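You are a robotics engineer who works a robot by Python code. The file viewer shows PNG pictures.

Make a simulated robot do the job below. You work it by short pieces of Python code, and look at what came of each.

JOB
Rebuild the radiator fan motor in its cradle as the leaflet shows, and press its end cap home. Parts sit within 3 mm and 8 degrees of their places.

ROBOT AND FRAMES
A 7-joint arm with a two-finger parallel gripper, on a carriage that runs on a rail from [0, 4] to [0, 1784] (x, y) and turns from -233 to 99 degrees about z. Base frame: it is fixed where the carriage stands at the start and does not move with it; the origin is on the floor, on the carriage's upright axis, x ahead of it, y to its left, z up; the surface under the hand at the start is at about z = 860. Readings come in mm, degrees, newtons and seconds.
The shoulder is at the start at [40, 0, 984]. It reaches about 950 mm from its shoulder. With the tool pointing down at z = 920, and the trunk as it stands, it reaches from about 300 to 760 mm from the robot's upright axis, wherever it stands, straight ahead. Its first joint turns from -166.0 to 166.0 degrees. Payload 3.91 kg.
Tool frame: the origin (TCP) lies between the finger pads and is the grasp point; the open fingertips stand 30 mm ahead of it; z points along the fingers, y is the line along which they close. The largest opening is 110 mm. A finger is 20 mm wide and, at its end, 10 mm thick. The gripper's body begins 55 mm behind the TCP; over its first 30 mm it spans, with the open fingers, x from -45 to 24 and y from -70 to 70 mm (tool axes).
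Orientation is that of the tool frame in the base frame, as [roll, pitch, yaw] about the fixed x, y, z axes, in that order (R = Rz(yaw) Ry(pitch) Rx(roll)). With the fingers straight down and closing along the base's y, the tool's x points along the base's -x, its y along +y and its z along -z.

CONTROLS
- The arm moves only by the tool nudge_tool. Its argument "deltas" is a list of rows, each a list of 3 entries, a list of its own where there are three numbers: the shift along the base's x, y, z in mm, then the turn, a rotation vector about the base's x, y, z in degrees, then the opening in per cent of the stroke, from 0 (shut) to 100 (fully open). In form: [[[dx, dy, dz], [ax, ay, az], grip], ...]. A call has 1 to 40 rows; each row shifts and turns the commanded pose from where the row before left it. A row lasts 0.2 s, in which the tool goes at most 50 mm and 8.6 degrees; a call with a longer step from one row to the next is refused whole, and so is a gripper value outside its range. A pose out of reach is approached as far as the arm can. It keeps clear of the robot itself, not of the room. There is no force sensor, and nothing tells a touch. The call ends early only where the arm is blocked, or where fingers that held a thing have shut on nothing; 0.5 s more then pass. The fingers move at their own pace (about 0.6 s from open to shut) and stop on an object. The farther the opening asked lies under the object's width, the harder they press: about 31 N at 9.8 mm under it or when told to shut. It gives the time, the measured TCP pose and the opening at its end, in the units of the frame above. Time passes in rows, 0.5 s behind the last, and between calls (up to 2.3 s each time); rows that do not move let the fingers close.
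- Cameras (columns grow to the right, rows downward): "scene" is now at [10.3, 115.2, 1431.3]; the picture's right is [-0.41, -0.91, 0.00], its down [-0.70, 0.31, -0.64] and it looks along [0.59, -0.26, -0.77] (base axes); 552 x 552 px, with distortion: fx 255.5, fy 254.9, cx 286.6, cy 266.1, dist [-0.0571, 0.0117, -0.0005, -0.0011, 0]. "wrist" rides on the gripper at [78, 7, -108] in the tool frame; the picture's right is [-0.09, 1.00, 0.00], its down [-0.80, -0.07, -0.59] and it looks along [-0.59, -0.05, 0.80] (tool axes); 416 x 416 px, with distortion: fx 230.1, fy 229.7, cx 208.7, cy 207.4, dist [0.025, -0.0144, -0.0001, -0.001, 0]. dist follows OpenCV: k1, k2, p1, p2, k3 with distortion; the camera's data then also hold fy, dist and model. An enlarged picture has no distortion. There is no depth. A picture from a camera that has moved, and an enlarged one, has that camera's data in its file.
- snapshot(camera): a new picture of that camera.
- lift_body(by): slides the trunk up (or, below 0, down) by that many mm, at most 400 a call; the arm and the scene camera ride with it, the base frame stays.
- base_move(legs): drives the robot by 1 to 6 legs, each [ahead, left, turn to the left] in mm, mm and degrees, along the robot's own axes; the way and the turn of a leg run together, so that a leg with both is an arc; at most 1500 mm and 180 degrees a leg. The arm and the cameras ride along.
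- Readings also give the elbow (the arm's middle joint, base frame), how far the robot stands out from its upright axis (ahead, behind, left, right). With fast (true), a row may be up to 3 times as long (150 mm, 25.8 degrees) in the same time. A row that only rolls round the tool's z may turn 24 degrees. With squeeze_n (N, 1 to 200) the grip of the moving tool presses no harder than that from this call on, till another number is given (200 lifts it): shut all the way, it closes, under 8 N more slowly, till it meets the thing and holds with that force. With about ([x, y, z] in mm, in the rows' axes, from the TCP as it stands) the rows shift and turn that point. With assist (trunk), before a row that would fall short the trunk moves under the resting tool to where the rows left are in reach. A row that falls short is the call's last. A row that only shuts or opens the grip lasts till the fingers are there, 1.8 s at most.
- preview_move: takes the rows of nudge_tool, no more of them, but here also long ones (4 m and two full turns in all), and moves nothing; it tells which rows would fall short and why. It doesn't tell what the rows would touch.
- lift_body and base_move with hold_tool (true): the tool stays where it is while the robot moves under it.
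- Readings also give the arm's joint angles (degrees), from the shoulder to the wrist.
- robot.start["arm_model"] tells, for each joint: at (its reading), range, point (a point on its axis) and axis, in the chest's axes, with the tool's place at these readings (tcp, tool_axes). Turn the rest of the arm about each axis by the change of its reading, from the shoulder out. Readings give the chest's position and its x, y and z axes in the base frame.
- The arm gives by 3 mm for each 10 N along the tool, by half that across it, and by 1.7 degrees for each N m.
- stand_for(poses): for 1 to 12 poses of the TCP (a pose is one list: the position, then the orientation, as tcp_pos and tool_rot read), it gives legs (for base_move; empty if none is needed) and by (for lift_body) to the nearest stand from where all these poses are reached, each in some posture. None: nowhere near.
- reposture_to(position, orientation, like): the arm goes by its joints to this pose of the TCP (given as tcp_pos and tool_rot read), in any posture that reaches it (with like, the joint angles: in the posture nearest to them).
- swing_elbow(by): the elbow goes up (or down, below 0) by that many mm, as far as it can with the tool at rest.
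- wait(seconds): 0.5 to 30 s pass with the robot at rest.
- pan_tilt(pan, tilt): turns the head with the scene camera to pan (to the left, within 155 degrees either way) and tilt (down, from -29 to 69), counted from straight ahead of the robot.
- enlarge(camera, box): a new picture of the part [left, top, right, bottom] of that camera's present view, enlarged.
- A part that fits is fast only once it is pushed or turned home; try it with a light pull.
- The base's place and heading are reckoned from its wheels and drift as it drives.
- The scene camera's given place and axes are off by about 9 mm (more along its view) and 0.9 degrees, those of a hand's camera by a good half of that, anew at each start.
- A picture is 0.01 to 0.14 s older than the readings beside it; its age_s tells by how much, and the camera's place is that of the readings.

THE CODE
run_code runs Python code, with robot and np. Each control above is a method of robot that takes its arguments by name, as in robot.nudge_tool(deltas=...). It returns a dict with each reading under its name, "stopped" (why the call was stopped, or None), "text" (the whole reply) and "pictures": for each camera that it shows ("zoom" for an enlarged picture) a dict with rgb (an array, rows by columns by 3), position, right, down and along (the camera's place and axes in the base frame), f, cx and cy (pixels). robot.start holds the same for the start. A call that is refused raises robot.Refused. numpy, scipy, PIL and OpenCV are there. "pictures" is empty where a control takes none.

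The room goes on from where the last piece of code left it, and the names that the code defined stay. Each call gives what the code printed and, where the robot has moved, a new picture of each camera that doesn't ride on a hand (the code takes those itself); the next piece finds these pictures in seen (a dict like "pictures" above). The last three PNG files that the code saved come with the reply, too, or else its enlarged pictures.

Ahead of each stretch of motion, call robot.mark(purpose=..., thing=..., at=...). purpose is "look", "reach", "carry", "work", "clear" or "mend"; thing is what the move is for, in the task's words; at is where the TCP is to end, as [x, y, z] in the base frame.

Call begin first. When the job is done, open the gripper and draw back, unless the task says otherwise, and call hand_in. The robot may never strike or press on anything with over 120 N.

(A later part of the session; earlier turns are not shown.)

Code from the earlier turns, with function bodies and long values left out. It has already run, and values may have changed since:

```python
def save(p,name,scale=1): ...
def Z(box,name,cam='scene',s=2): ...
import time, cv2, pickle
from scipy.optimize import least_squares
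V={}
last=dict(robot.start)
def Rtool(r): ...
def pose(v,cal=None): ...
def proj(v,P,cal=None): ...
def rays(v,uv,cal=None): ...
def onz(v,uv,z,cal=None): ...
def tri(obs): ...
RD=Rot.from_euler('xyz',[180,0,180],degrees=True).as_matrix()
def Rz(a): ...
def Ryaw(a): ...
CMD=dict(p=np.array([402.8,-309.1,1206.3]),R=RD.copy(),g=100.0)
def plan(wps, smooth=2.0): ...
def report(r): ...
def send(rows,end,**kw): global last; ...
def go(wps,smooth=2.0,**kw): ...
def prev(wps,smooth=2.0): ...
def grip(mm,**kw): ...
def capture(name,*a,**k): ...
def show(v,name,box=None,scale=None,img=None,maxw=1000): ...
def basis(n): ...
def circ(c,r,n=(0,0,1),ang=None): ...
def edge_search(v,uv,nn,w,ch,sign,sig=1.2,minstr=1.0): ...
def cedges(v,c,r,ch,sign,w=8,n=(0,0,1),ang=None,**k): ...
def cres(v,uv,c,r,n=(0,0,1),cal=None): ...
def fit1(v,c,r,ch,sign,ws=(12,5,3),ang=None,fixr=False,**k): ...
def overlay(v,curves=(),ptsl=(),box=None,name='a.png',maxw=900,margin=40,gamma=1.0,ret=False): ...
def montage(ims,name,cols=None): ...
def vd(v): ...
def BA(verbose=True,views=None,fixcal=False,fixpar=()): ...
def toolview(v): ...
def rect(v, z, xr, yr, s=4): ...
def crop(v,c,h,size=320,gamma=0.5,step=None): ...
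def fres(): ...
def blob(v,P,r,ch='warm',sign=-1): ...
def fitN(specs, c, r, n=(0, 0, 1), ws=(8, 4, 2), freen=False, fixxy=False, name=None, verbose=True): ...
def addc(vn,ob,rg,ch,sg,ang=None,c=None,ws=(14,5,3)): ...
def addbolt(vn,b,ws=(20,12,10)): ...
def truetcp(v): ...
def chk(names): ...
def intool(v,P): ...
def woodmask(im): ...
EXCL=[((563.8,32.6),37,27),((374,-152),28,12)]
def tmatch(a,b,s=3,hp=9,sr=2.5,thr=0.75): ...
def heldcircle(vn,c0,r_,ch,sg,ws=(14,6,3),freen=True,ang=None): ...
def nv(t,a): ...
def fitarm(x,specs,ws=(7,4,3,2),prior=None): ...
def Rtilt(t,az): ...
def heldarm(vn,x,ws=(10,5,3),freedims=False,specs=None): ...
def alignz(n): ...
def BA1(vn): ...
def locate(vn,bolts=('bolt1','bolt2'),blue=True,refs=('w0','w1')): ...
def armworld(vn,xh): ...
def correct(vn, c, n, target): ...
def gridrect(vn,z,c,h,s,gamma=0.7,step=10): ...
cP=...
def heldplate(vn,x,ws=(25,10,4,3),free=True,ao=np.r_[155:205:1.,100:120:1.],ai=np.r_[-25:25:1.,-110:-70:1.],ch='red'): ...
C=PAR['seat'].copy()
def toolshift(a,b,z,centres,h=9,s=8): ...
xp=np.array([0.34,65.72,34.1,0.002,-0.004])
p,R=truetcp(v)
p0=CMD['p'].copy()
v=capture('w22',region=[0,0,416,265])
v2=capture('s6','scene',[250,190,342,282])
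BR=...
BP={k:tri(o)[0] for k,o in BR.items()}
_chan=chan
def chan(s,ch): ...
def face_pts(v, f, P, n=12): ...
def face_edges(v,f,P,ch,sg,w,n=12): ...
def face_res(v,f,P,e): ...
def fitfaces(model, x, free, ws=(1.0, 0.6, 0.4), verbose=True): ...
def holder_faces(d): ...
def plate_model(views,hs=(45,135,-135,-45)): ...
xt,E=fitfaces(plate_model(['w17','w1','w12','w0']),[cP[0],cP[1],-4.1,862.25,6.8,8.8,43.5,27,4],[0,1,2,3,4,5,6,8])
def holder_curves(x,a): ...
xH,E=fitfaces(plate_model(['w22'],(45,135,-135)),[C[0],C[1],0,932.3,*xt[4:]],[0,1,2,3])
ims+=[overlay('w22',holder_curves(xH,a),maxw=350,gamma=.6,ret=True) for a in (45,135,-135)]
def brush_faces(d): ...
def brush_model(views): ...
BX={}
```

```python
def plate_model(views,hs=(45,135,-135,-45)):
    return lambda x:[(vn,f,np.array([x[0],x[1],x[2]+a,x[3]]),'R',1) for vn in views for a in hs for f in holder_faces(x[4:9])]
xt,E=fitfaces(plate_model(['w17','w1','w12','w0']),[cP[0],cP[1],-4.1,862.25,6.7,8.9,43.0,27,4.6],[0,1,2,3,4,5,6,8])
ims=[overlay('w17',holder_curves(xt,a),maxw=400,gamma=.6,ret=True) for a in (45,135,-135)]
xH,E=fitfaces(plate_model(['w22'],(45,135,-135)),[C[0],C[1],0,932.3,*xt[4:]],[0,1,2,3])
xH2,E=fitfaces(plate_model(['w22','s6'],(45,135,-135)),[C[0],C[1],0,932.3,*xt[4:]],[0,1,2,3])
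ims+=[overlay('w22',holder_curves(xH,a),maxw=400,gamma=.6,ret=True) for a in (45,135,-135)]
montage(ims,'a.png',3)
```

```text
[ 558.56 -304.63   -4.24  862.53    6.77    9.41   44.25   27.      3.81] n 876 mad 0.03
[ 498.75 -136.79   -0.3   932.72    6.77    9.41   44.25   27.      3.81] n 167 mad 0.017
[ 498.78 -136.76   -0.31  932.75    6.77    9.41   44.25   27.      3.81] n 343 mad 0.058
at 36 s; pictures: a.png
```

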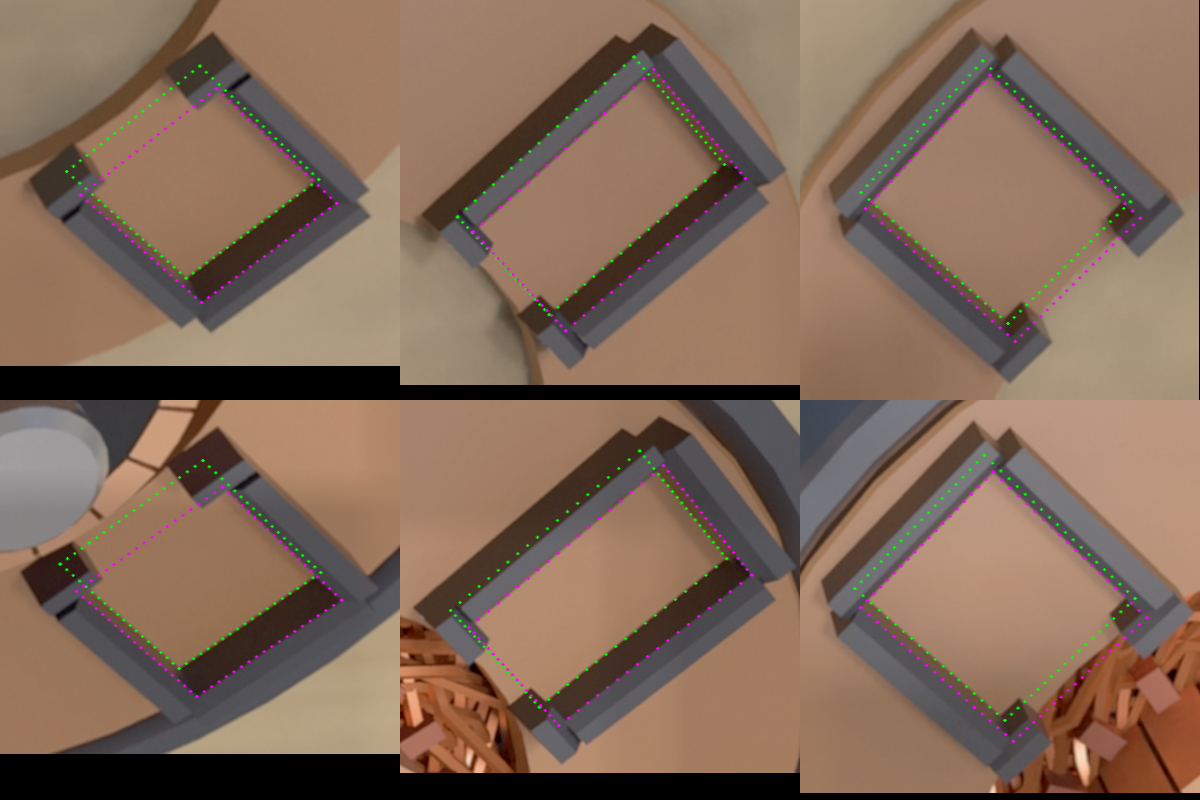

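```python
BD=[7.75,6.15,10.5]
def wrap(a): return (a+180)%360-180
def curyaw(R=None):
    M=(CMD['R'] if R is None else R)@RD.T; return np.degrees(np.arctan2(M[1,0],M[0,0]))
b=BX['A']; yaw=wrap(b[2]+180)
robot.mark(purpose='reach',thing='first brush',at=[397,-70,895])
wps=[dict(p=[498,-203,995],v=25),dict(p=[b[0]+8,b[1]-10,990],R=Ryaw(yaw-14),g=26),dict(p=[b[0],b[1],945],R=Ryaw(yaw),v=28),dict(p=[b[0],b[1],912],v=20)]
prev(wps); r=go(wps)
v=capture('w23',region=[0,0,416,265])
def brush_curve(x):
    L,W,H=x[4:7]; c=[(-L,W),(L,W),(L,-W),(-L,-W),(-L,W)]; P=np.vstack([np.linspace(c[i],c[i+1],14) for i in range(4)])
    return [np.c_[P@Rz(x[2])[:2,:2].T+x[:2],np.full(len(P),x[3]+z)] for z in (0,H)]
overlay(v,brush_curve(b),box=[0,0,3000,3000],maxw=900,gamma=.7)
```

```text
14 every row is in reach
t 39.6 cmd [396.93 -69.67 912.  ] tcp [395.6, -69.8, 912.0] err [-1.33 -0.13  0.  ] rerr [0.17 0.14 0.06] open 25.9 stopped None J [74.1, 20.8, 71.7, 129.0, -26.9, 47.8, -51.6]
a.png box [0, 0, 2490, 1592] scale 0.361
at 40 s; pictures: scene, a.png
```

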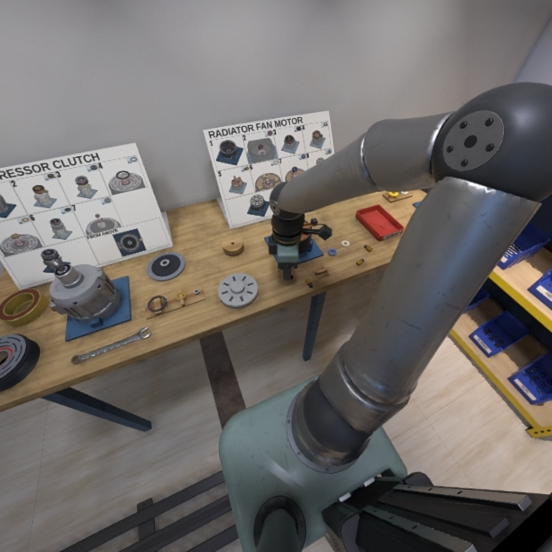

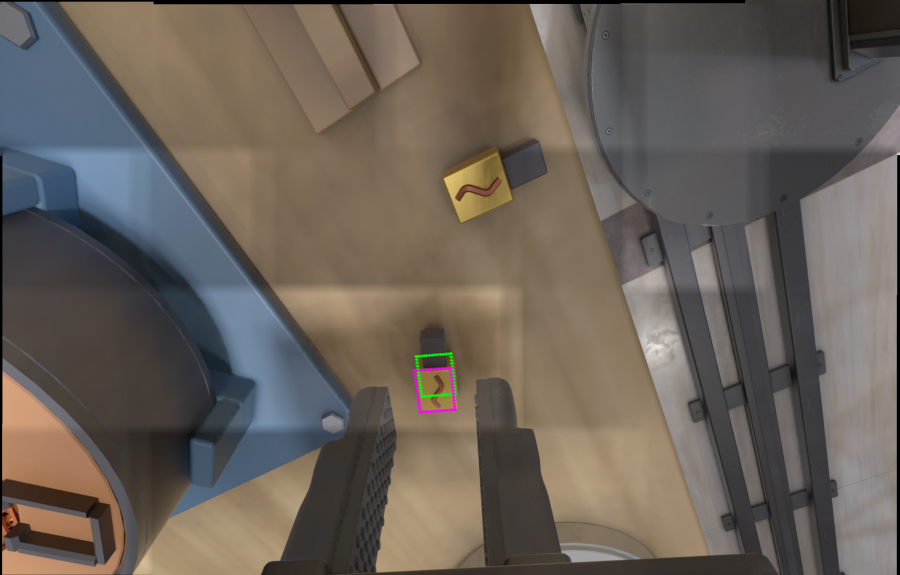

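```python
def _cap(name,cam='wrist',region=None,zoom=6):
    N=416 if cam=='wrist' else 552; f0=230.1 if cam=='wrist' else 255.5
    if region is None: region=[0,0,416,265] if cam=='wrist' else [180,180,400,320]
    s=int(np.ceil(N/zoom)); l,t,rr,b=region
    def starts(a,b):
        if b-a<=s: return [int(min(max((a+b-s)/2,0),N-s))]
        return [int(round(x)) for x in np.linspace(a,b-s,int(np.ceil((b-a-s)/(s-5)))+1)]
    tiles=[robot.enlarge(camera=cam,box=[x,y,x+s,y+s])['pictures']['zoom'] for y in starts(t,b) for x in starts(l,rr)]
    F=f0*zoom
    ext=np.array([[(0-z['cx'])/z['f'],(0-z['cy'])/z['f'],(N-1-z['cx'])/z['f'],(N-1-z['cy'])/z['f']] for z in tiles])
    cx,cy=-np.floor(ext[:,0].min()*F),-np.floor(ext[:,1].min()*F); W,H=int(ext[:,2].max()*F+cx)+2,int(ext[:,3].max()*F+cy)+2
    ramp=np.minimum(np.minimum(np.arange(N),np.arange(N)[::-1])/25.0+0.001,1).astype(np.float32); w=np.outer(ramp,ramp)
    Ms=[np.array([[F/z['f'],0,cx-F/z['f']*z['cx']],[0,F/z['f'],cy-F/z['f']*z['cy']]]) for z in tiles]
    n=len(tiles); A=[np.ones(n)];B=[np.zeros(3)]
    def mean_in(z,bx):
        x0,y0,x1,y1=[int(round(q)) for q in (bx[0]*z['f']+z['cx'],bx[1]*z['f']+z['cy'],bx[2]*z['f']+z['cx'],bx[3]*z['f']+z['cy'])]
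        return z['rgb'][max(y0,0):y1+1,max(x0,0):x1+1].reshape(-1,3).mean(0)+1
    for i in range(n):
        for j in range(i):
            bx=np.r_[np.maximum(ext[i,:2],ext[j,:2]),np.minimum(ext[i,2:],ext[j,2:])]; d=(bx[2:]-bx[:2])*F
            if d.min()>4 and d.max()>100:
                a=np.zeros(n);a[i]=1;a[j]=-1;A.append(a);B.append(np.log(mean_in(tiles[j],bx)/mean_in(tiles[i],bx)))
    g=np.exp(np.linalg.lstsq(np.array(A),np.array(B).mean(1),rcond=None)[0])
    acc=np.zeros((H,W,3),np.float32); wt=np.zeros((H,W),np.float32)
    for z,M,gi in zip(tiles,Ms,g):
        acc+=cv2.warpAffine(z['rgb'].astype(np.float32)*np.float32(gi)*w[...,None],M,(W,H),flags=cv2.INTER_LINEAR); wt+=cv2.warpAffine(w,M,(W,H),flags=cv2.INTER_LINEAR)
    img=(acc/np.maximum(wt,1e-9)[...,None]).clip(0,255).astype(np.uint8); z=tiles[0]
    Rc=np.array([z['right'],z['down'],z['along']]).T; u,_,vt=np.linalg.svd(Rc); Rc=u@vt
    V[name]=dict(name=name,cam=cam,rgb=img,f=F,cx=cx,cy=cy,p0=np.array(z['position'],float),R0=Rc,tcp=np.array(last['tcp_pos'],float),Rt=Rtool(last),opening=last['opening'])
    return V[name]
v=capture('w23')
locate('w23',bolts=('bolt2',),blue=False,refs=('w0','w6','w13'))
def fitbrush(views,x,free=(0,1,2),ws=(1.5,0.7,0.4),verbose=True):
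    x=np.array(x,float); return fitfaces(brush_model(views),x,list(free),ws=ws,verbose=verbose)
xb,E=fitbrush(['w23'],[*BX['A'][:4],*BD],free=(0,1,2,4,5))
xbB,E2=fitbrush(['w23','w0'],[*BX['B'][:4],*BD],free=(0,1,2,4,5,6))
print('in tool',intool('w23',[xb[0],xb[1],xb[3]]))
montage([overlay(v,brush_curve(xb),[E['w23']],maxw=450,gamma=.7,ret=True),overlay(v,brush_curve(xbB),[E2['w23']],maxw=450,gamma=.7,ret=True)],'a.png')
```

```text
w23 d [ 0.41 -0.48  0.42 -0.03 -0.01  0.01] {'pr': 0.41, 'bolt2': 0.32, 'w0': 0.27}
w23 vis [397.63 -69.84 911.9 ] -cmd [ 0.7  -0.17 -0.1 ] -read [ 2.03 -0.04 -0.1 ] rot-cmd [ 0.19  0.37 -0.01]
[ 396.92  -69.78 -113.49  859.5     8.11    6.15   10.5 ] n 48 mad 0.02
[ 357.33 -118.14  174.91  859.5     7.97    6.12   11.73] n 96 mad 0.033
in tool [ 0.25  0.29 52.4 ]
at 40 s; pictures: a.png
```

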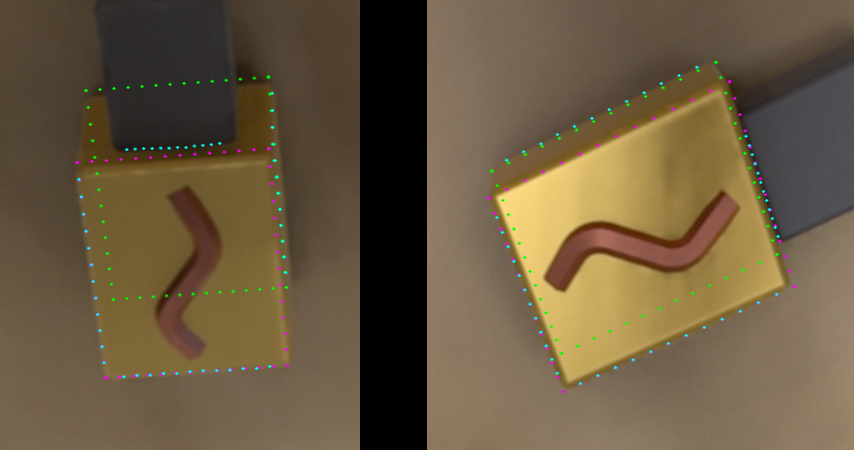

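```python
CO=[2.0]
def brush_faces(d):
    L,W,H=d[:3]; co=d[3] if len(d)>3 else CO[0]
    return [(-L+1.2,W,L-1.2,W,0,1,0.2,H-.2),(-L+1.2,-W,L-1.2,-W,0,-1,0.2,H-.2),(-L,-W+1.2,-L,W-1.2,-1,0,0.2,H-.2),(L,-3,L,3,1,0,H-co,H-.2),(L,4.7,L,5.5,1,0,0.2,H-.2),(L,-4.7,L,-5.5,1,0,0.2,H-.2)]
def m2(x): return [(vn,f,np.r_[x[0:3],859.5],'sat',-1) for vn in ['w23','w0','s0'] for f in brush_faces(x[6:10])]+[(vn,f,np.r_[x[3:6],859.5],'sat',-1) for vn in ['w23','w0','s0'] for f in brush_faces(x[6:10])]
xx,E=fitfaces(m2,[*xb[:3],*xbB[:3],7.8,6.1,11,2],list(range(10)))
BD=list(xx[6:9]); CO[0]=xx[9]; BX['B'][:3]=xx[3:6]
xb,E=fitbrush(['w23'],[*xx[:3],859.5,*BD])
def down_on_brush(vn,xb,name,h=5.5):
    t=intool(vn,[xb[0],xb[1],xb[3]]); _,Rv=truetcp(V[vn]); dy=(xb[2]-curyaw(Rv)+90)%180-90; print('in tool',t,'dyaw',dy)
    assert np.abs(t[:2]).max()<4 and abs(dy)<6
    d=Rv@t; R=Rz(dy)@CMD['R']
    go([dict(p=CMD['p']+[d[0],d[1],-8],R=R,v=9),dict(p=CMD['p']+[d[0],d[1],d[2]+30+h],v=9)],smooth=1.2)
    grip(0,squeeze_n=14)
    return capture(name,region=[150,140,270,240])
v=down_on_brush('w23',xb,'w24')
# hand-fixed frame with z up: x = tool x, y = -tool y, z = -tool z
FL=np.diag([1.,-1,-1])
def upview(v):
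    t=toolview(v); t['p0']=FL@t['p0']; t['R0']=FL@t['R0']; return t
def heldbrush(vn,x,free=(0,1,2)):
    V['_u']=upview(V[vn]); return fitbrush(['_u'],x,free=free)
hb,E=heldbrush('w24',[0,0,0,-35.5,*BD]); hb2,E=heldbrush('w24',hb,free=(0,1,2,3))
overlay('_u',brush_curve(hb),[E['_u']],maxw=500,gamma=.7,margin=100)
```

```text
[ 397.01  -69.42 -113.29  357.45 -118.11  175.32    7.9     6.22   10.71    2.07] n 422 mad 0.077
[ 397.01  -69.54 -113.62  859.5     7.9     6.22   10.71] n 71 mad 0.098
in tool [-0.01  0.31 52.4 ] dyaw -0.5400054764121478
t 40.8 cmd [396.3  -69.37 895.1 ] tcp [395.7, -68.0, 895.7] err [-0.6   1.37  0.6 ] rerr [0.08 0.18 0.  ] open 25.9 stopped None J [70.7, 22.4, 68.2, 130.1, -29.5, 45.5, -48.7]
t 41.7 cmd [396.3  -69.37 895.1 ] tcp [395.6, -67.8, 895.5] err [-0.7   1.57  0.4 ] rerr [ 0.05 -0.13  0.1 ] open 12.2 stopped None J [70.8, 22.1, 68.2, 130.3, -29.6, 44.9, -48.6]
[  0.01   0.13  -0.58 -35.5    7.9    6.22  10.71] n 65 mad 0.061
[ -0.52   0.26  -0.84 -36.36   7.9    6.22  10.71] n 66 mad 0.042
a.png box [143, 104, 466, 475] scale 1.348
at 42 s; pictures: scene, a.png
```

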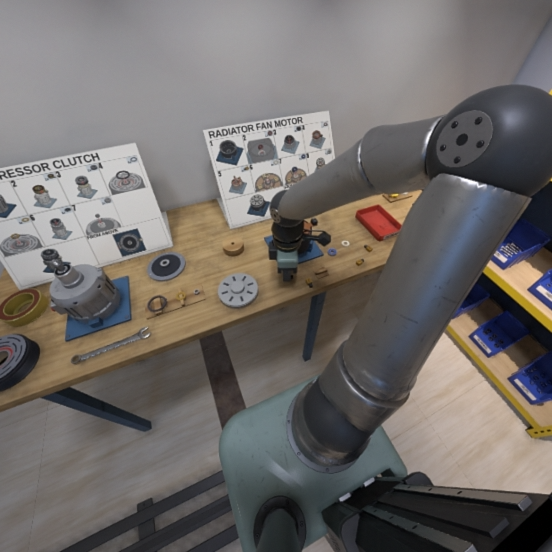

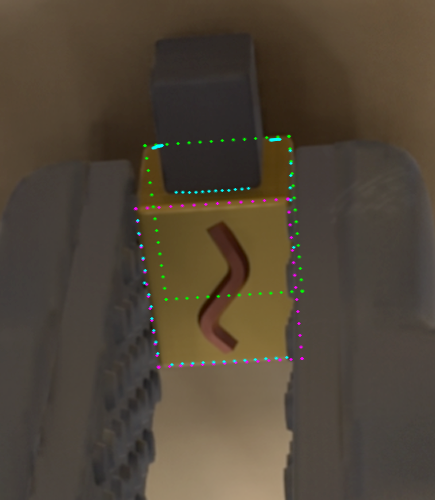

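```python
xH=xH2.copy(); UH=35.9
def holder_pos(a,du=0,x=None):
    x=xH if x is None else x; t=np.radians(x[2]+a); return np.array([x[0]+(UH+du)*np.cos(t),x[1]+(UH+du)*np.sin(t),x[3]])
def carry_brush(a,yaw,hb,thing,via=None):
    R=Ryaw(yaw+xH[2]); off=R@FL@[hb[0],0,hb[3]]; T=holder_pos(a,2.0)-off; p0=CMD['p'].copy()
    robot.mark(purpose='carry',thing=thing,at=[float(x) for x in np.round(holder_pos(a)-off)])
    d=T-p0; d[2]=0; u=d/np.linalg.norm(d)
    wps=[dict(p=p0+[0,0,45],v=25),dict(p=np.r_[(p0+u*(via or 30))[:2],1004],v=34),dict(p=np.r_[T[:2],1006],R=R,v=34),dict(p=T+[0,0,7.5],v=13)]
    return go(wps)
def measure_holder(vn,a,hb,others):
    v=V[vn]; v['d']=np.zeros(6)
    x,E=fitfaces(plate_model([vn],others),xH,[0,1],ws=(1.2,1.0),verbose=False)
    x,E=fitfaces(plate_model([vn],others),x,[0,1,2,3],ws=(1.0,0.6,0.4))
    h,E2=heldbrush(vn,hb)
    t=intool(vn,holder_pos(a,0,x)); b=FL@[h[0],h[1],h[3]]; p,R=truetcp(v)
    print('holder in tool',t,'brush',b,'dyaw',round((x[2]+a-curyaw(R)+90)%180-90,2),'world move',R@(t-b))
    return R@(t-b),x,h,E
r=carry_brush(45,45,hb,'first brush')
v=capture('w25',region=[60,20,360,245])
d,x,h,E=measure_holder('w25',45,hb,(135,-135,-45))
overlay(v,holder_curves(x,45),[E['w25']],maxw=900,gamma=.7,margin=80)
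```

```text
t 44.5 cmd [ 525.73 -110.1   975.75] tcp [524.5, -108.9, 974.5] err [-1.23  1.2  -1.25] rerr [0.21 0.07 0.01] open 12.1 stopped None J [56.3, 31.5, 59.1, 99.7, -29.2, 65.8, -33.3]
[ 498.3  -135.33   -0.35  932.02    6.77    9.41   44.25   27.      3.81] n 167 mad 0.021
[  0.05   0.17  -0.43 -35.5    7.9    6.22  10.71] n 66 mad 0.05
holder in tool [ 2.18 -0.12 43.16] brush [ 0.05 -0.17 35.5 ] dyaw -0.03 world move [-1.55 -1.4  -7.67]
a.png box [309, 48, 1301, 1090] scale 0.864
at 44 s; pictures: scene, a.png
```

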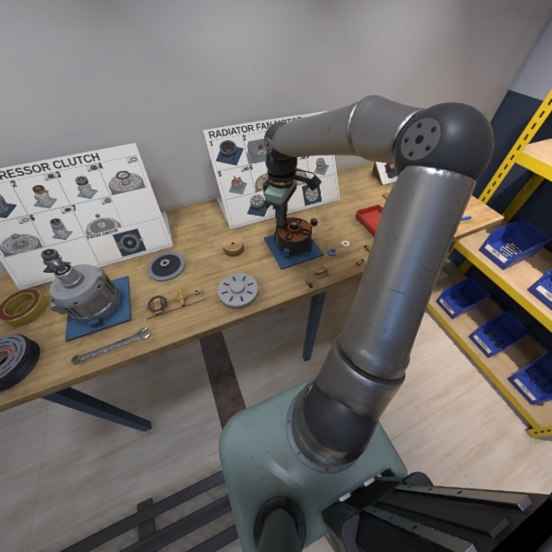

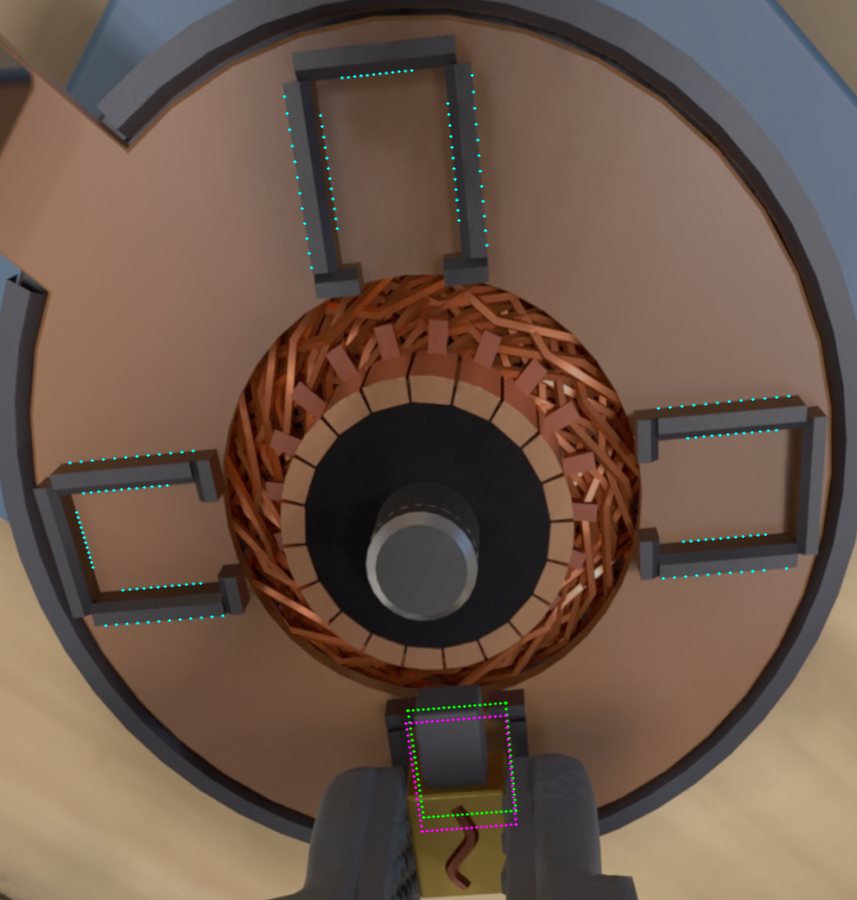

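```python
def insert(d,extra=0.0):
    p0=CMD['p'].copy(); return go([dict(p=p0+[d[0],d[1],-1.5],T=1.2),dict(p=p0+[d[0],d[1],d[2]-extra],v=3)],smooth=1.0)
insert(d)
v=capture('w26',region=[60,20,360,245])
d,x,h,E=measure_holder('w26',45,hb,(135,-135,-45))
overlay(v,holder_curves(x,45)[:1],maxw=500,gamma=.7,margin=100)
```

```text
t 45.7 cmd [ 524.18 -111.5   968.08] tcp [523.9, -111.6, 968.5] err [-0.28 -0.1   0.42] rerr [0.21 0.07 0.01] open 12.1 stopped None J [56.3, 31.8, 58.6, 100.5, -29.5, 64.8, -33.2]
[ 498.94 -136.26   -0.36  933.38    6.77    9.41   44.25   27.      3.81] n 145 mad 0.019
[ -0.05   0.17  -0.3  -35.5    7.9    6.22  10.71] n 43 mad 0.041
holder in tool [-0.13 -0.03 35.73] brush [-0.05 -0.17 35.5 ] dyaw -0.07 world move [-0.04  0.16 -0.23]
a.png box [679, 808, 1008, 1141] scale 1.502
at 46 s; pictures: scene, a.png
```

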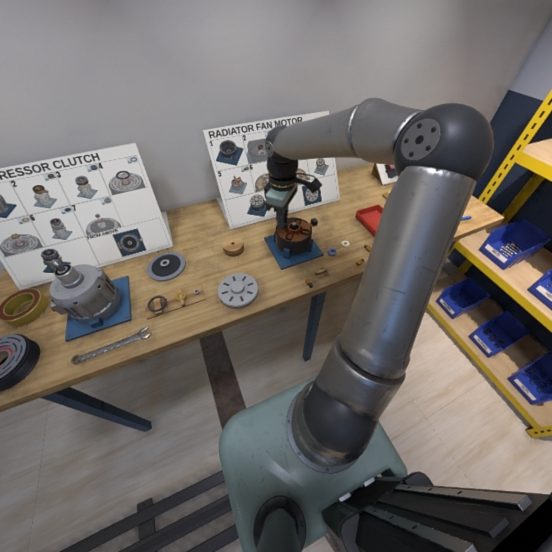

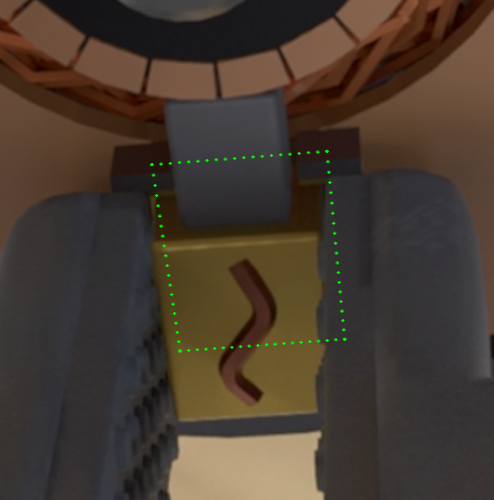

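```python
def release_and_reach(thing_done,thing,b,yaw,g=26,zh=912,rel=22,snap=None):
    p0=CMD['p'].copy()
    robot.mark(purpose='clear',thing=thing_done,at=[float(round(p0[0])),float(round(p0[1])),1003.])
    grip(rel)
    if snap: capture(snap,region=[140,120,270,245])
    robot.mark(purpose='reach',thing=thing,at=[float(round(b[0])),float(round(b[1])),895.])
    T=np.array([b[0],b[1],zh]); d=T-p0; d[2]=0; u=d/np.linalg.norm(d); y0=curyaw()
    wps=[dict(p=np.r_[p0[:2],1008],v=25),dict(p=np.r_[(T-u*22)[:2],1002],R=Ryaw(y0+0.8*(yaw-y0)),g=g),dict(p=np.r_[T[:2],950],R=Ryaw(yaw),v=30),dict(p=T,v=20)]
    return go(wps)
b=BX['B']; release_and_reach('first brush','second brush',b,wrap(b[2]+180),snap='w27')
v=capture('w28')
v2=capture('s7','scene',[250,190,342,282])
montage([overlay(v,brush_curve(b),box=[0,0,3000,3000],maxw=750,gamma=.7,ret=True),overlay('w27',box=[0,0,3000,3000],maxw=480,gamma=.7,ret=True)],'a.png')
```

```text
t 46.0 cmd [ 524.18 -111.5   968.08] tcp [524.0, -111.7, 968.5] err [-0.18 -0.2   0.42] rerr [0.21 0.07 0.01] open 22.6 stopped None J [56.3, 31.8, 58.6, 100.5, -29.5, 64.8, -33.2]
t 49.0 cmd [ 357.45 -118.11  912.  ] tcp [358.0, -117.5, 911.4] err [ 0.55  0.61 -0.6 ] rerr [ 0.08 -0.21  0.18] open 26.2 stopped None J [77.3, 9.2, 60.4, 133.3, -11.7, 42.6, -4.0]
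at 49 s; pictures: scene, a.png
```

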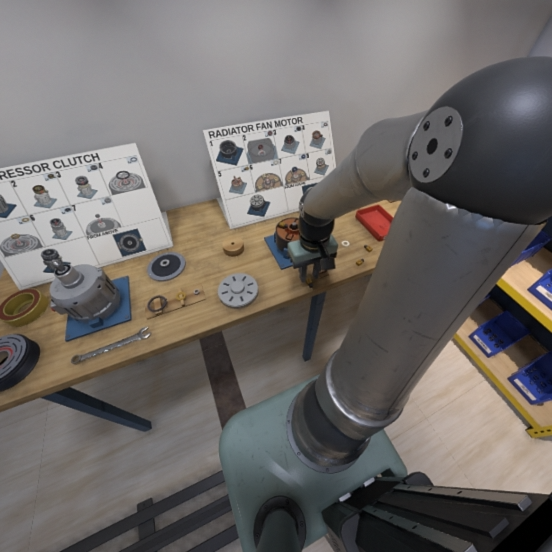

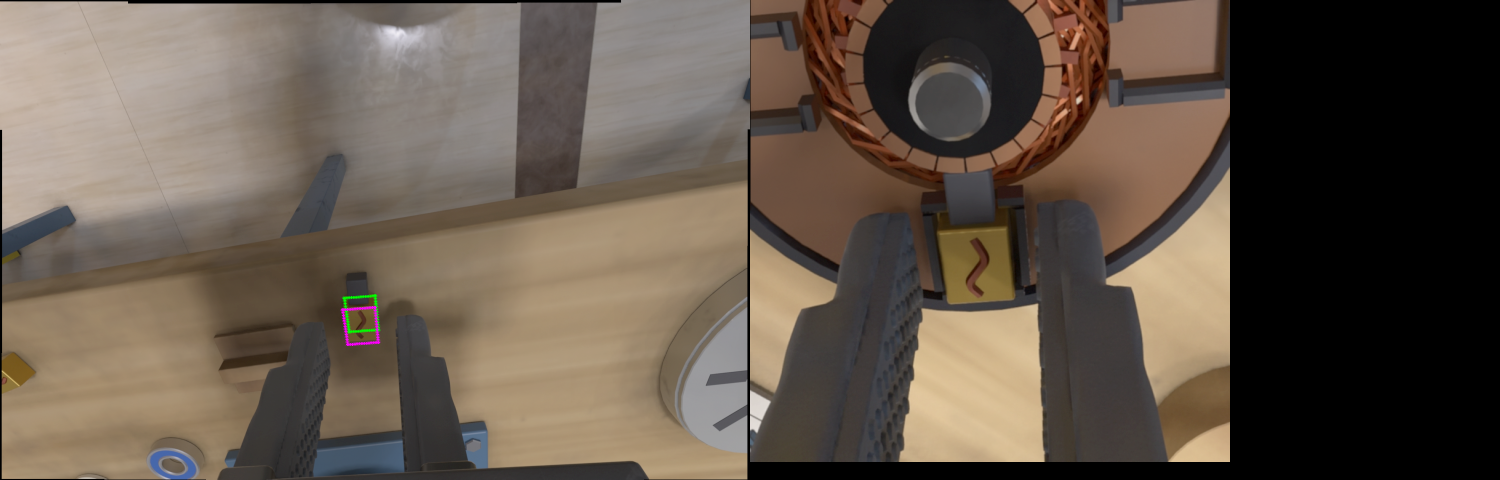

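```python
EXCL[1]=((374.5,-165),26,14)
locate('w28',bolts=('bolt2',),blue=True,refs=('w0','w6','w13','w23'))
xb,E=fitbrush(['w28'],[*BX['B'][:4],*BD])
v=down_on_brush('w28',xb,'w29')
hb,E=heldbrush('w29',[0,0,0,-35.5,*BD]); hb2,E=heldbrush('w29',hb,free=(0,1,2,3))
overlay('_u',brush_curve(hb),[E['_u']],maxw=350,gamma=.7,margin=70)
```

```text
w28 d [ 0.98  0.15  0.87  0.    0.09 -0.  ] {'pr': 0.77, 'blueo': 0.24, 'bluei': 0.27, 'bolt2': 1.1, 'w0': 0.2, 'w6': 0.4, 'w13': 0.32, 'w23': 0.24}
w28 vis [ 358.38 -117.22  911.66] -cmd [ 0.94  0.9  -0.34] -read [0.38 0.28 0.26] rot-cmd [ 0.19 -0.18  0.13]
[ 357.44 -118.2   175.06  859.5     7.9     6.22   10.71] n 72 mad 0.026
in tool [ 1.01 -1.24 52.15] dyaw -0.39295412493129334
t 50.2 cmd [ 356.5  -119.1   895.34] tcp [355.4, -118.3, 895.2] err [-1.1   0.8  -0.14] rerr [ 0.1  -0.01  0.07] open 26.2 stopped None J [74.5, 12.0, 57.9, 134.6, -15.7, 40.0, 0.0]
t 51.6 cmd [ 356.5  -119.1   895.34] tcp [355.4, -118.2, 895.2] err [-1.1   0.9  -0.14] rerr [ 0.1  -0.01  0.07] open 12.0 stopped None J [74.5, 12.0, 57.9, 134.6, -15.7, 39.9, 0.0]
[ -1.15   0.16   0.09 -35.5    7.9    6.22  10.71] n 64 mad 0.014
[ -1.15   0.16   0.08 -35.5    7.9    6.22  10.71] n 64 mad 0.014
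a.png box [173, 142, 438, 454] scale 1.122
at 52 s; pictures: scene, a.png
```

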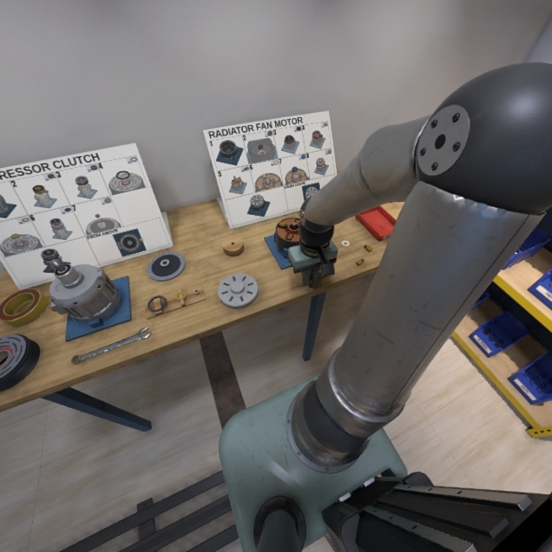

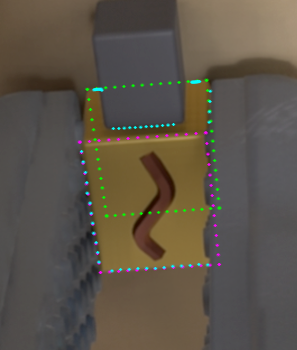

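```python
OCC=[45]
def plate_model(views,hs=(45,135,-135,-45)):
    def m(x):
        out=[]
        for vn in views:
            cam=pose(V[vn])[0]
            for a in hs:
                P=np.array([x[0],x[1],x[2]+a,x[3]]); F=holder_faces(x[4:9])
                if a in OCC:
                    R=Rz(xH[2]+a)[:2,:2]; F=[f for f in F[2:4] if (cam[:2]-xH[:2]-R@f[0:2])@(R@f[4:6])>0]
                out+=[(vn,f,P,'R',1) for f in F]
        return out
    return m
r=carry_brush(-45,-45,hb,'second brush')
v=capture('w30',region=[60,20,360,245])
d,x,h,E=measure_holder('w30',-45,hb,(135,-135,45))
overlay(v,holder_curves(x,-45),[E['w30']],maxw=650,gamma=.7,margin=80)
```

```text
t 54.9 cmd [ 524.63 -162.89  975.75] tcp [524.3, -161.6, 975.5] err [-0.33  1.29 -0.25] rerr [-0.07  0.07  0.21] open 12.0 stopped None J [53.8, 29.0, 47.5, 96.9, -23.3, 64.6, 45.6]
[ 499.18 -136.76   -0.34  932.8     6.77    9.41   44.25   27.      3.81] n 109 mad 0.013
[ -1.09   0.15   0.22 -35.5    7.9    6.22  10.71] n 63 mad 0.049
holder in tool [ 0.56 -0.36 42.49] brush [-1.09 -0.15 35.5 ] dyaw -0.21 world move [-1.31  1.03 -6.99]
a.png box [312, 71, 1301, 1103] scale 0.63
at 55 s; pictures: scene, a.png
```

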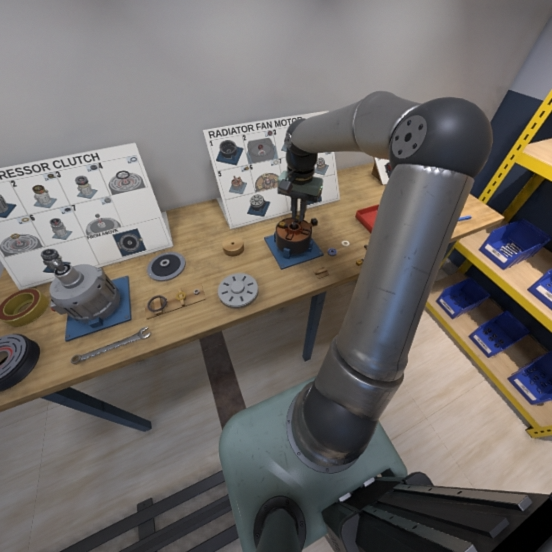

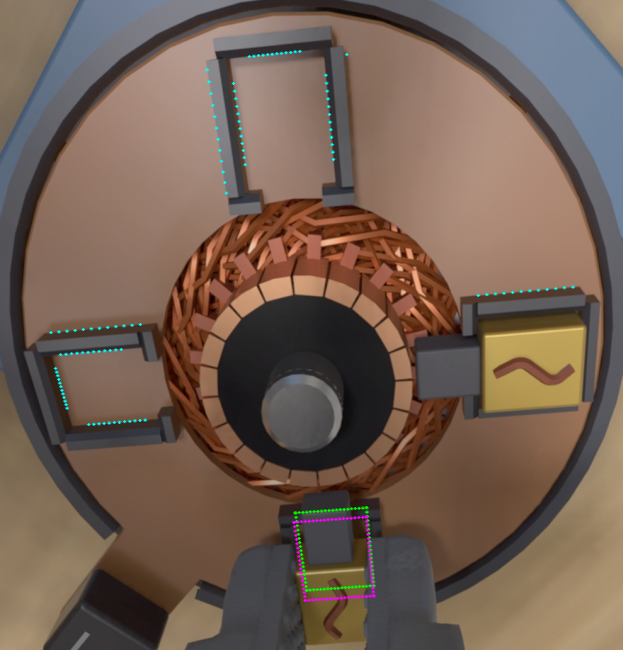

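```python
insert(d,0.1)
v=capture('w31',region=[60,20,360,245])
d,x,h,E=measure_holder('w31',-45,hb,(135,-135,45))
overlay(v,holder_curves(x,-45)[:1],maxw=400,gamma=.7,margin=100)
```

```text
t 56.1 cmd [ 523.32 -161.87  968.66] tcp [522.9, -161.2, 969.3] err [-0.42  0.67  0.64] rerr [-0.07  0.07  0.21] open 12.0 stopped None J [53.6, 29.1, 47.2, 97.9, -23.5, 63.5, 45.9]
[ 498.73 -135.95   -0.29  932.73    6.77    9.41   44.25   27.      3.81] n 110 mad 0.011
[ -1.15   0.14  -0.19 -35.5    7.9    6.22  10.71] n 45 mad 0.04
holder in tool [-1.21 -0.08 35.56] brush [-1.15 -0.14 35.5 ] dyaw -0.13 world move [ 0.09  0.01 -0.06]
a.png box [680, 817, 1008, 1149] scale 1.205
at 56 s; pictures: scene, a.png
```

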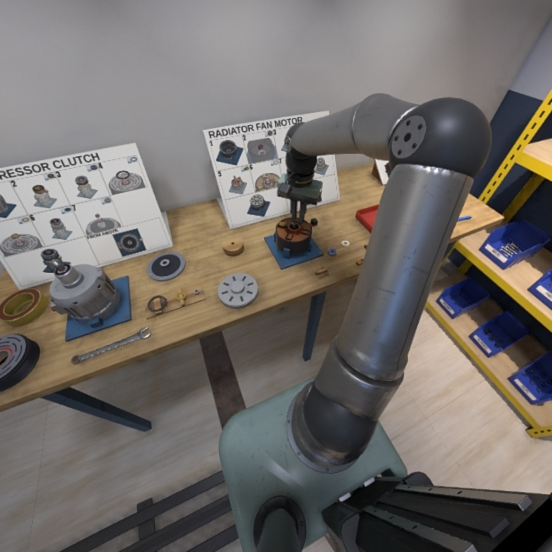

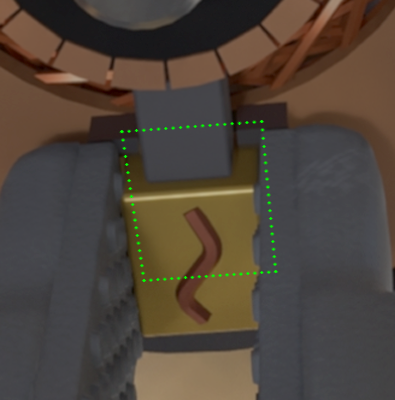

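```python
OCC.append(-45)
b=BX['C']; release_and_reach('second brush','third brush',b,wrap(b[2]),snap='w32')
v=capture('w33')
montage([overlay(v,brush_curve(b),box=[0,0,3000,3000],maxw=700,gamma=.7,ret=True),overlay('w32',box=[0,0,3000,3000],maxw=440,gamma=.7,ret=True)],'a.png')
```

```text
t 56.6 cmd [ 523.32 -161.87  968.66] tcp [522.8, -161.3, 969.3] err [-0.52  0.57  0.64] rerr [0.   0.14 0.21] open 22.1 stopped None J [53.6, 29.1, 47.2, 97.9, -23.5, 63.5, 45.9]
t 59.5 cmd [ 359.44 -285.85  912.  ] tcp [358.3, -285.9, 912.1] err [-1.14 -0.05  0.1 ] rerr [ 0.04 -0.2  -0.  ] open 26.1 stopped None J [75.0, 19.7, 38.7, 117.8, -16.4, 47.8, 50.6]
at 59 s; pictures: scene, a.png
```

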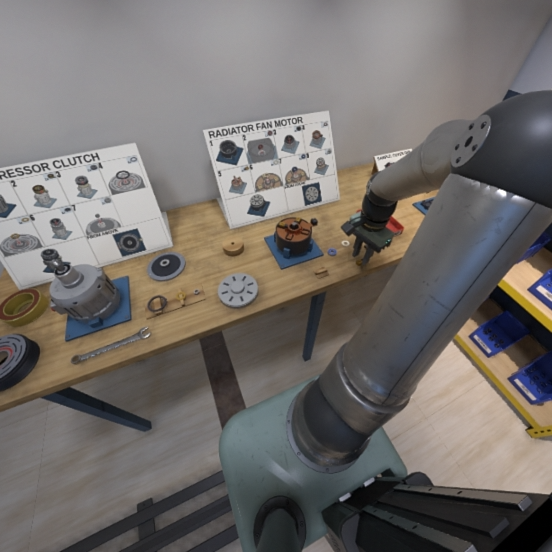

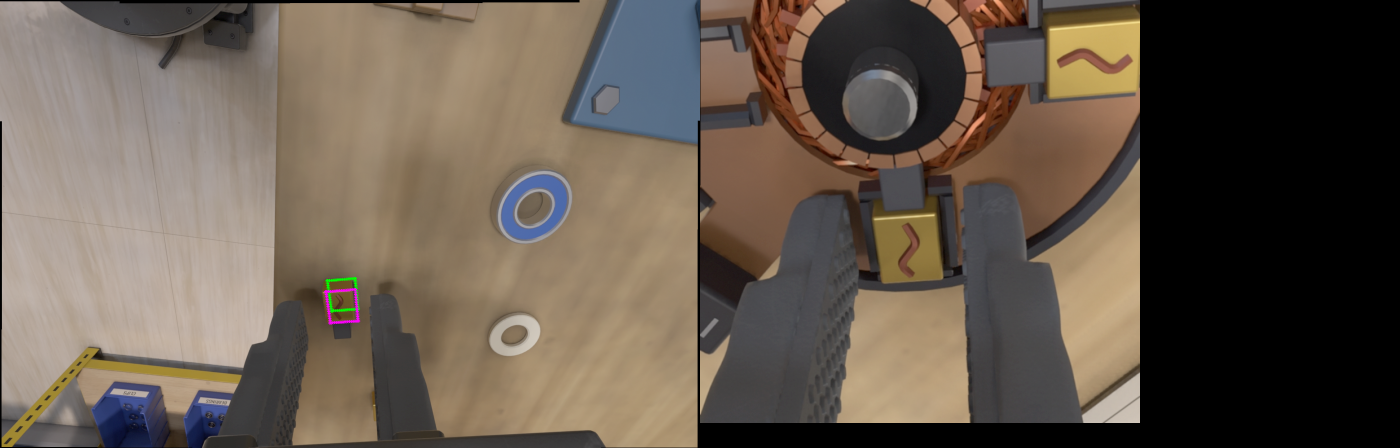

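```python
locate('w33',bolts=('bolt1',),blue=True,refs=('w0','w20','w22'))
xb,E=fitbrush(['w33'],[*BX['C'][:4],*BD])
v=down_on_brush('w33',xb,'w34')
hb,E=heldbrush('w34',[0,0,180,-35.5,*BD]); hb2,E=heldbrush('w34',hb,free=(0,1,2,3))
overlay('_u',brush_curve(hb),[E['_u']],maxw=350,gamma=.7,margin=70)
```

```text
w33 d [ 1.22  0.3   0.44  0.15 -0.07 -0.01] {'pr': 0.98, 'blueo': 0.18, 'bluei': 0.11, 'bolt1': 1.32, 'w0': 0.24, 'w20': 0.23, 'w22': 0.47}
w33 vis [ 359.09 -284.39  911.75] -cmd [-0.34  1.47 -0.25] -read [ 0.79  1.51 -0.35] rot-cmd [ 0.09 -0.24 -0.06]
[ 359.04 -285.59  -77.51  859.5     7.9     6.22   10.71] n 72 mad 0.034
in tool [-1.2  -0.54 52.25] dyaw -0.04915438692071916
t 60.6 cmd [ 359.39 -287.06  895.25] tcp [359.3, -287.3, 893.8] err [-0.09 -0.24 -1.45] rerr [ 0.04 -0.2   0.04] open 26.1 stopped None J [73.9, 21.5, 37.4, 118.6, -18.1, 45.5, 51.8]
t 62.0 cmd [ 359.39 -287.06  895.25] tcp [359.2, -287.2, 893.8] err [-0.19 -0.14 -1.45] rerr [ 0.04 -0.2   0.04] open 12.0 stopped None J [73.8, 21.5, 37.3, 118.6, -18.1, 45.5, 51.8]
[ -0.11   0.09 179.09 -35.5    7.9    6.22  10.71] n 58 mad 0.033
[ -0.02   0.07 179.03 -35.36   7.9    6.22  10.71] n 57 mad 0.028
a.png box [174, 135, 436, 446] scale 1.125
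at 62 s; pictures: scene, a.png
```

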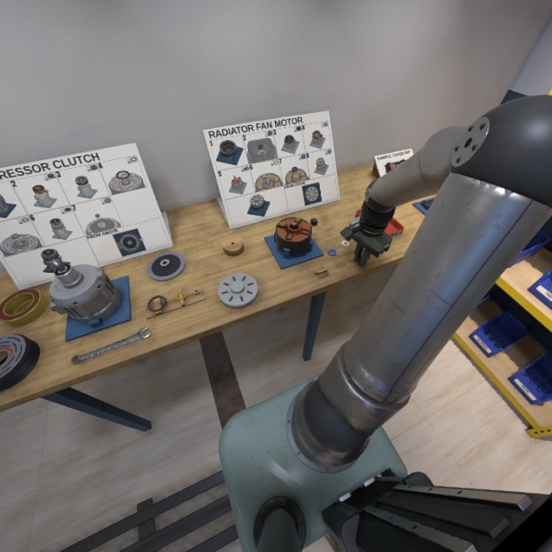

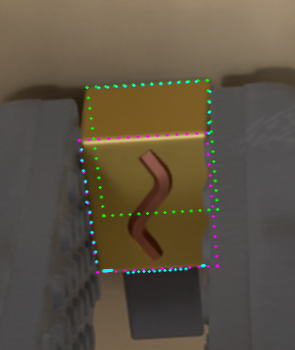

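```python
r=carry_brush(135,-45,hb,'third brush')
v=capture('w35')
def measure_holder2(vn,a,hb,others,**k):
    locate(vn,**k)
    x,E=fitfaces(plate_model([vn],others),xH,[0,1],ws=(0.8,0.5,0.4))
    h,E2=heldbrush(vn,hb); p,R=truetcp(V[vn]); b=FL@[h[0],h[1],h[3]]
    t=intool(vn,holder_pos(a,0,x)); t0=intool(vn,holder_pos(a))
    print('holder in tool',t,t0,'brush',b,'dyaw',round((x[2]+a-curyaw(R)+90)%180-90,2),'world move',R@(t-b),R@(t0-b))
    return R@(t-b),x,h,E
d,x,h,E=measure_holder2('w35',135,hb,(-135,45),bolts=('bolt2','bolt1'),blue=False,refs=('w0','w12','w13'))
overlay(v,holder_curves(x,135),[E['w35']],maxw=800,gamma=.7,margin=200)
```

```text
t 65.3 cmd [ 472.05 -109.74  975.75] tcp [471.5, -109.8, 976.0] err [-0.55 -0.06  0.25] rerr [ 0.14 -0.14  0.01] open 12.0 stopped None J [57.9, 19.2, 52.0, 110.0, -17.3, 59.0, 47.0]
w35 d [ 0.05  1.16  0.09  0.05 -0.03  0.04] {'pr': 0.66, 'bolt2': 0.72, 'bolt1': 0.13, 'w0': 0.24, 'w12': 0.17, 'w13': 0.19}
w35 vis [ 471.72 -109.58  975.95] -cmd [-0.33  0.16  0.2 ] -read [ 0.22  0.22 -0.05] rot-cmd [ 0.31 -0.22 -0.06]
[ 498.44 -136.51   -0.31  932.75    6.77    9.41   44.25   27.      3.81] n 31 mad 0.018
[  0.1    0.97 174.53 -35.5    7.9    6.22  10.71] n 56 mad 0.161
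holder in tool [-2.09 -0.22 43.19] [-2.51 -0.16 43.19] brush [ 0.1  -0.97 35.5 ] dyaw 0.06 world move [ 2.1  -0.99 -7.69] [ 2.44 -1.24 -7.69]
a.png box [714, 826, 1748, 1554] scale 0.774
at 65 s; pictures: scene, a.png
```

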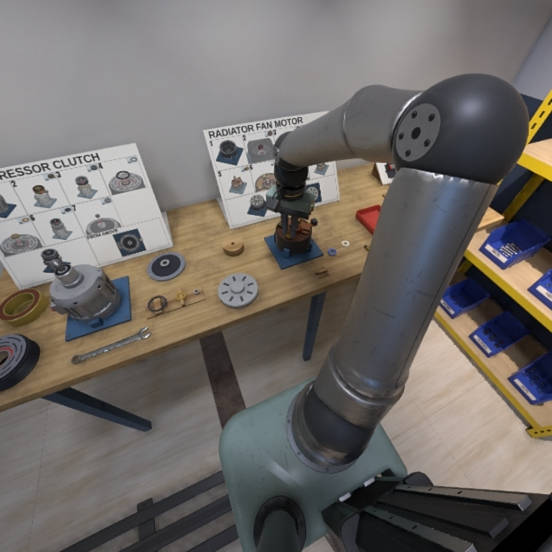

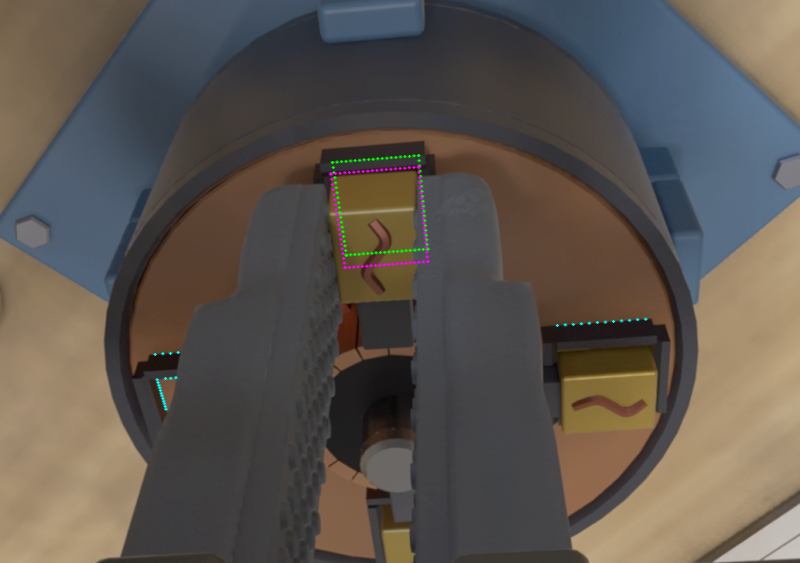

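```python
_hb=heldbrush
def measure_holder2(vn,a,hb,others,**k):
    locate(vn,**k)
    x,E=fitfaces(plate_model([vn],others),xH,[0,1],ws=(0.8,0.5,0.4))
    h,E2=heldbrush(vn,hb,free=(0,)); p,R=truetcp(V[vn]); b=FL@[hb[0],hb[1],hb[3]]
    t=intool(vn,holder_pos(a,0,x)); t0=intool(vn,holder_pos(a))
    print('holder in tool',t,t0,'brush',b,'dyaw',round((x[2]+a-curyaw(R)+90)%180-90,2),'world move',R@(t-b),R@(t0-b))
    return R@(t-b),x,h,E
d,x,h,E=measure_holder2('w35',135,hb,(-135,45),bolts=('bolt2','bolt1'),blue=False,refs=('w0','w12','w13'))
assert abs(h[0]-hb[0])<0.3
insert(d,0.0)
v=capture('w36')
d,x,h,E=measure_holder2('w36',135,hb,(-135,45),bolts=('bolt2','bolt1'),blue=False,refs=('w0','w12','w13'))
overlay(v,holder_curves(x,135)[:1],maxw=400,gamma=.7,margin=130)
```

```text
w35 d [ 0.05  1.17  0.08  0.05 -0.03  0.04] {'pr': 0.67, 'bolt2': 0.73, 'bolt1': 0.12, 'w0': 0.25, 'w12': 0.17, 'w13': 0.18}
w35 vis [ 471.72 -109.58  975.95] -cmd [-0.33  0.17  0.19] -read [ 0.22  0.22 -0.05] rot-cmd [ 0.31 -0.22 -0.06]
[ 498.44 -136.51   -0.31  932.75    6.77    9.41   44.25   27.      3.81] n 31 mad 0.018
[  0.03   0.09 179.09 -35.5    7.9    6.22  10.71] n 47 mad 0.057
holder in tool [-2.09 -0.22 43.19] [-2.51 -0.16 43.19] brush [-0.11 -0.09 35.5 ] dyaw 0.05 world move [ 1.33 -1.46 -7.69] [ 1.67 -1.71 -7.69]
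t 66.6 cmd [ 473.37 -111.2   968.06] tcp [471.5, -110.6, 968.8] err [-1.87  0.6   0.74] rerr [ 0.14 -0.14  0.01] open 12.0 stopped None J [57.4, 20.0, 51.4, 110.4, -18.1, 58.0, 47.4]
w36 d [ 0.52  1.16 -0.98 -0.06  0.02  0.03] {'pr': 0.87, 'bolt2': 0.45, 'bolt1': 0.11, 'w0': 0.25, 'w12': 0.17, 'w13': 0.19}
w36 vis [ 472.53 -111.25  968.23] -cmd [-0.85 -0.05  0.17] -read [ 1.03 -0.65 -0.57] rot-cmd [ 0.32 -0.18 -0.04]
[ 498.25 -136.43   -0.31  932.75    6.77    9.41   44.25   27.      3.81] n 33 mad 0.021
[ -1.42   0.09 179.09 -35.5    7.9    6.22  10.71] n 46 mad 0.076
holder in tool [-0.16  0.36 35.48] [-0.77  0.5  35.48] brush [-0.11 -0.09 35.5 ] dyaw 0.04 world move [0.35 0.28 0.02] [ 0.88 -0.05  0.02]
a.png box [1011, 912, 1399, 1305] scale 1.018
at 67 s; pictures: scene, a.png
```

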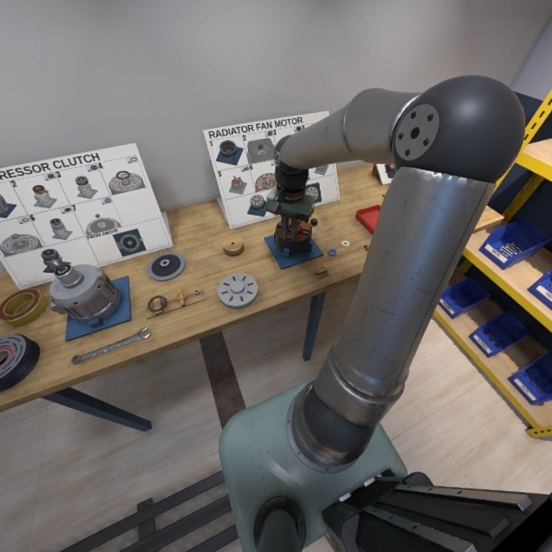

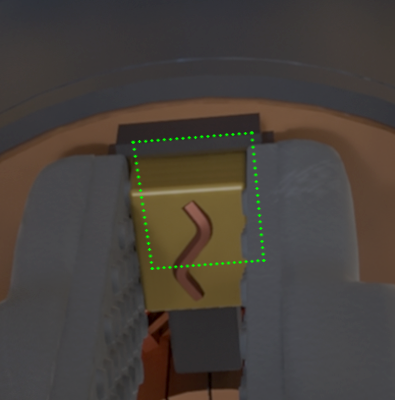

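```python
OCC.append(135)
b=BX['D']; release_and_reach('third brush','fourth brush',b,wrap(b[2]),snap='w37')
v=capture('w38'); v2=capture('s8','scene',[250,190,342,282])
montage([overlay(v,brush_curve(b),box=[600,500,1900,1500],maxw=480,gamma=.7,ret=True),overlay('w37',box=[0,0,3000,3000],maxw=440,gamma=.7,ret=True),overlay(v2,box=[130,120,430,370],maxw=480,gamma=.7,ret=True)],'a.png')
```

```text
t 67.1 cmd [ 473.37 -111.2   968.06] tcp [471.4, -110.6, 968.8] err [-1.97  0.6   0.74] rerr [-0.07  0.07 -0.09] open 22.0 stopped None J [57.1, 20.0, 51.2, 110.4, -18.4, 58.2, 47.7]
t 70.2 cmd [ 393.21 -346.88  912.  ] tcp [393.4, -346.4, 911.3] err [ 0.19  0.48 -0.7 ] rerr [ 0.17  0.14 -0.29] open 26.1 stopped None J [84.4, 34.9, 53.4, 104.5, -32.7, 57.6, -30.1]
at 70 s; pictures: scene, a.png
```

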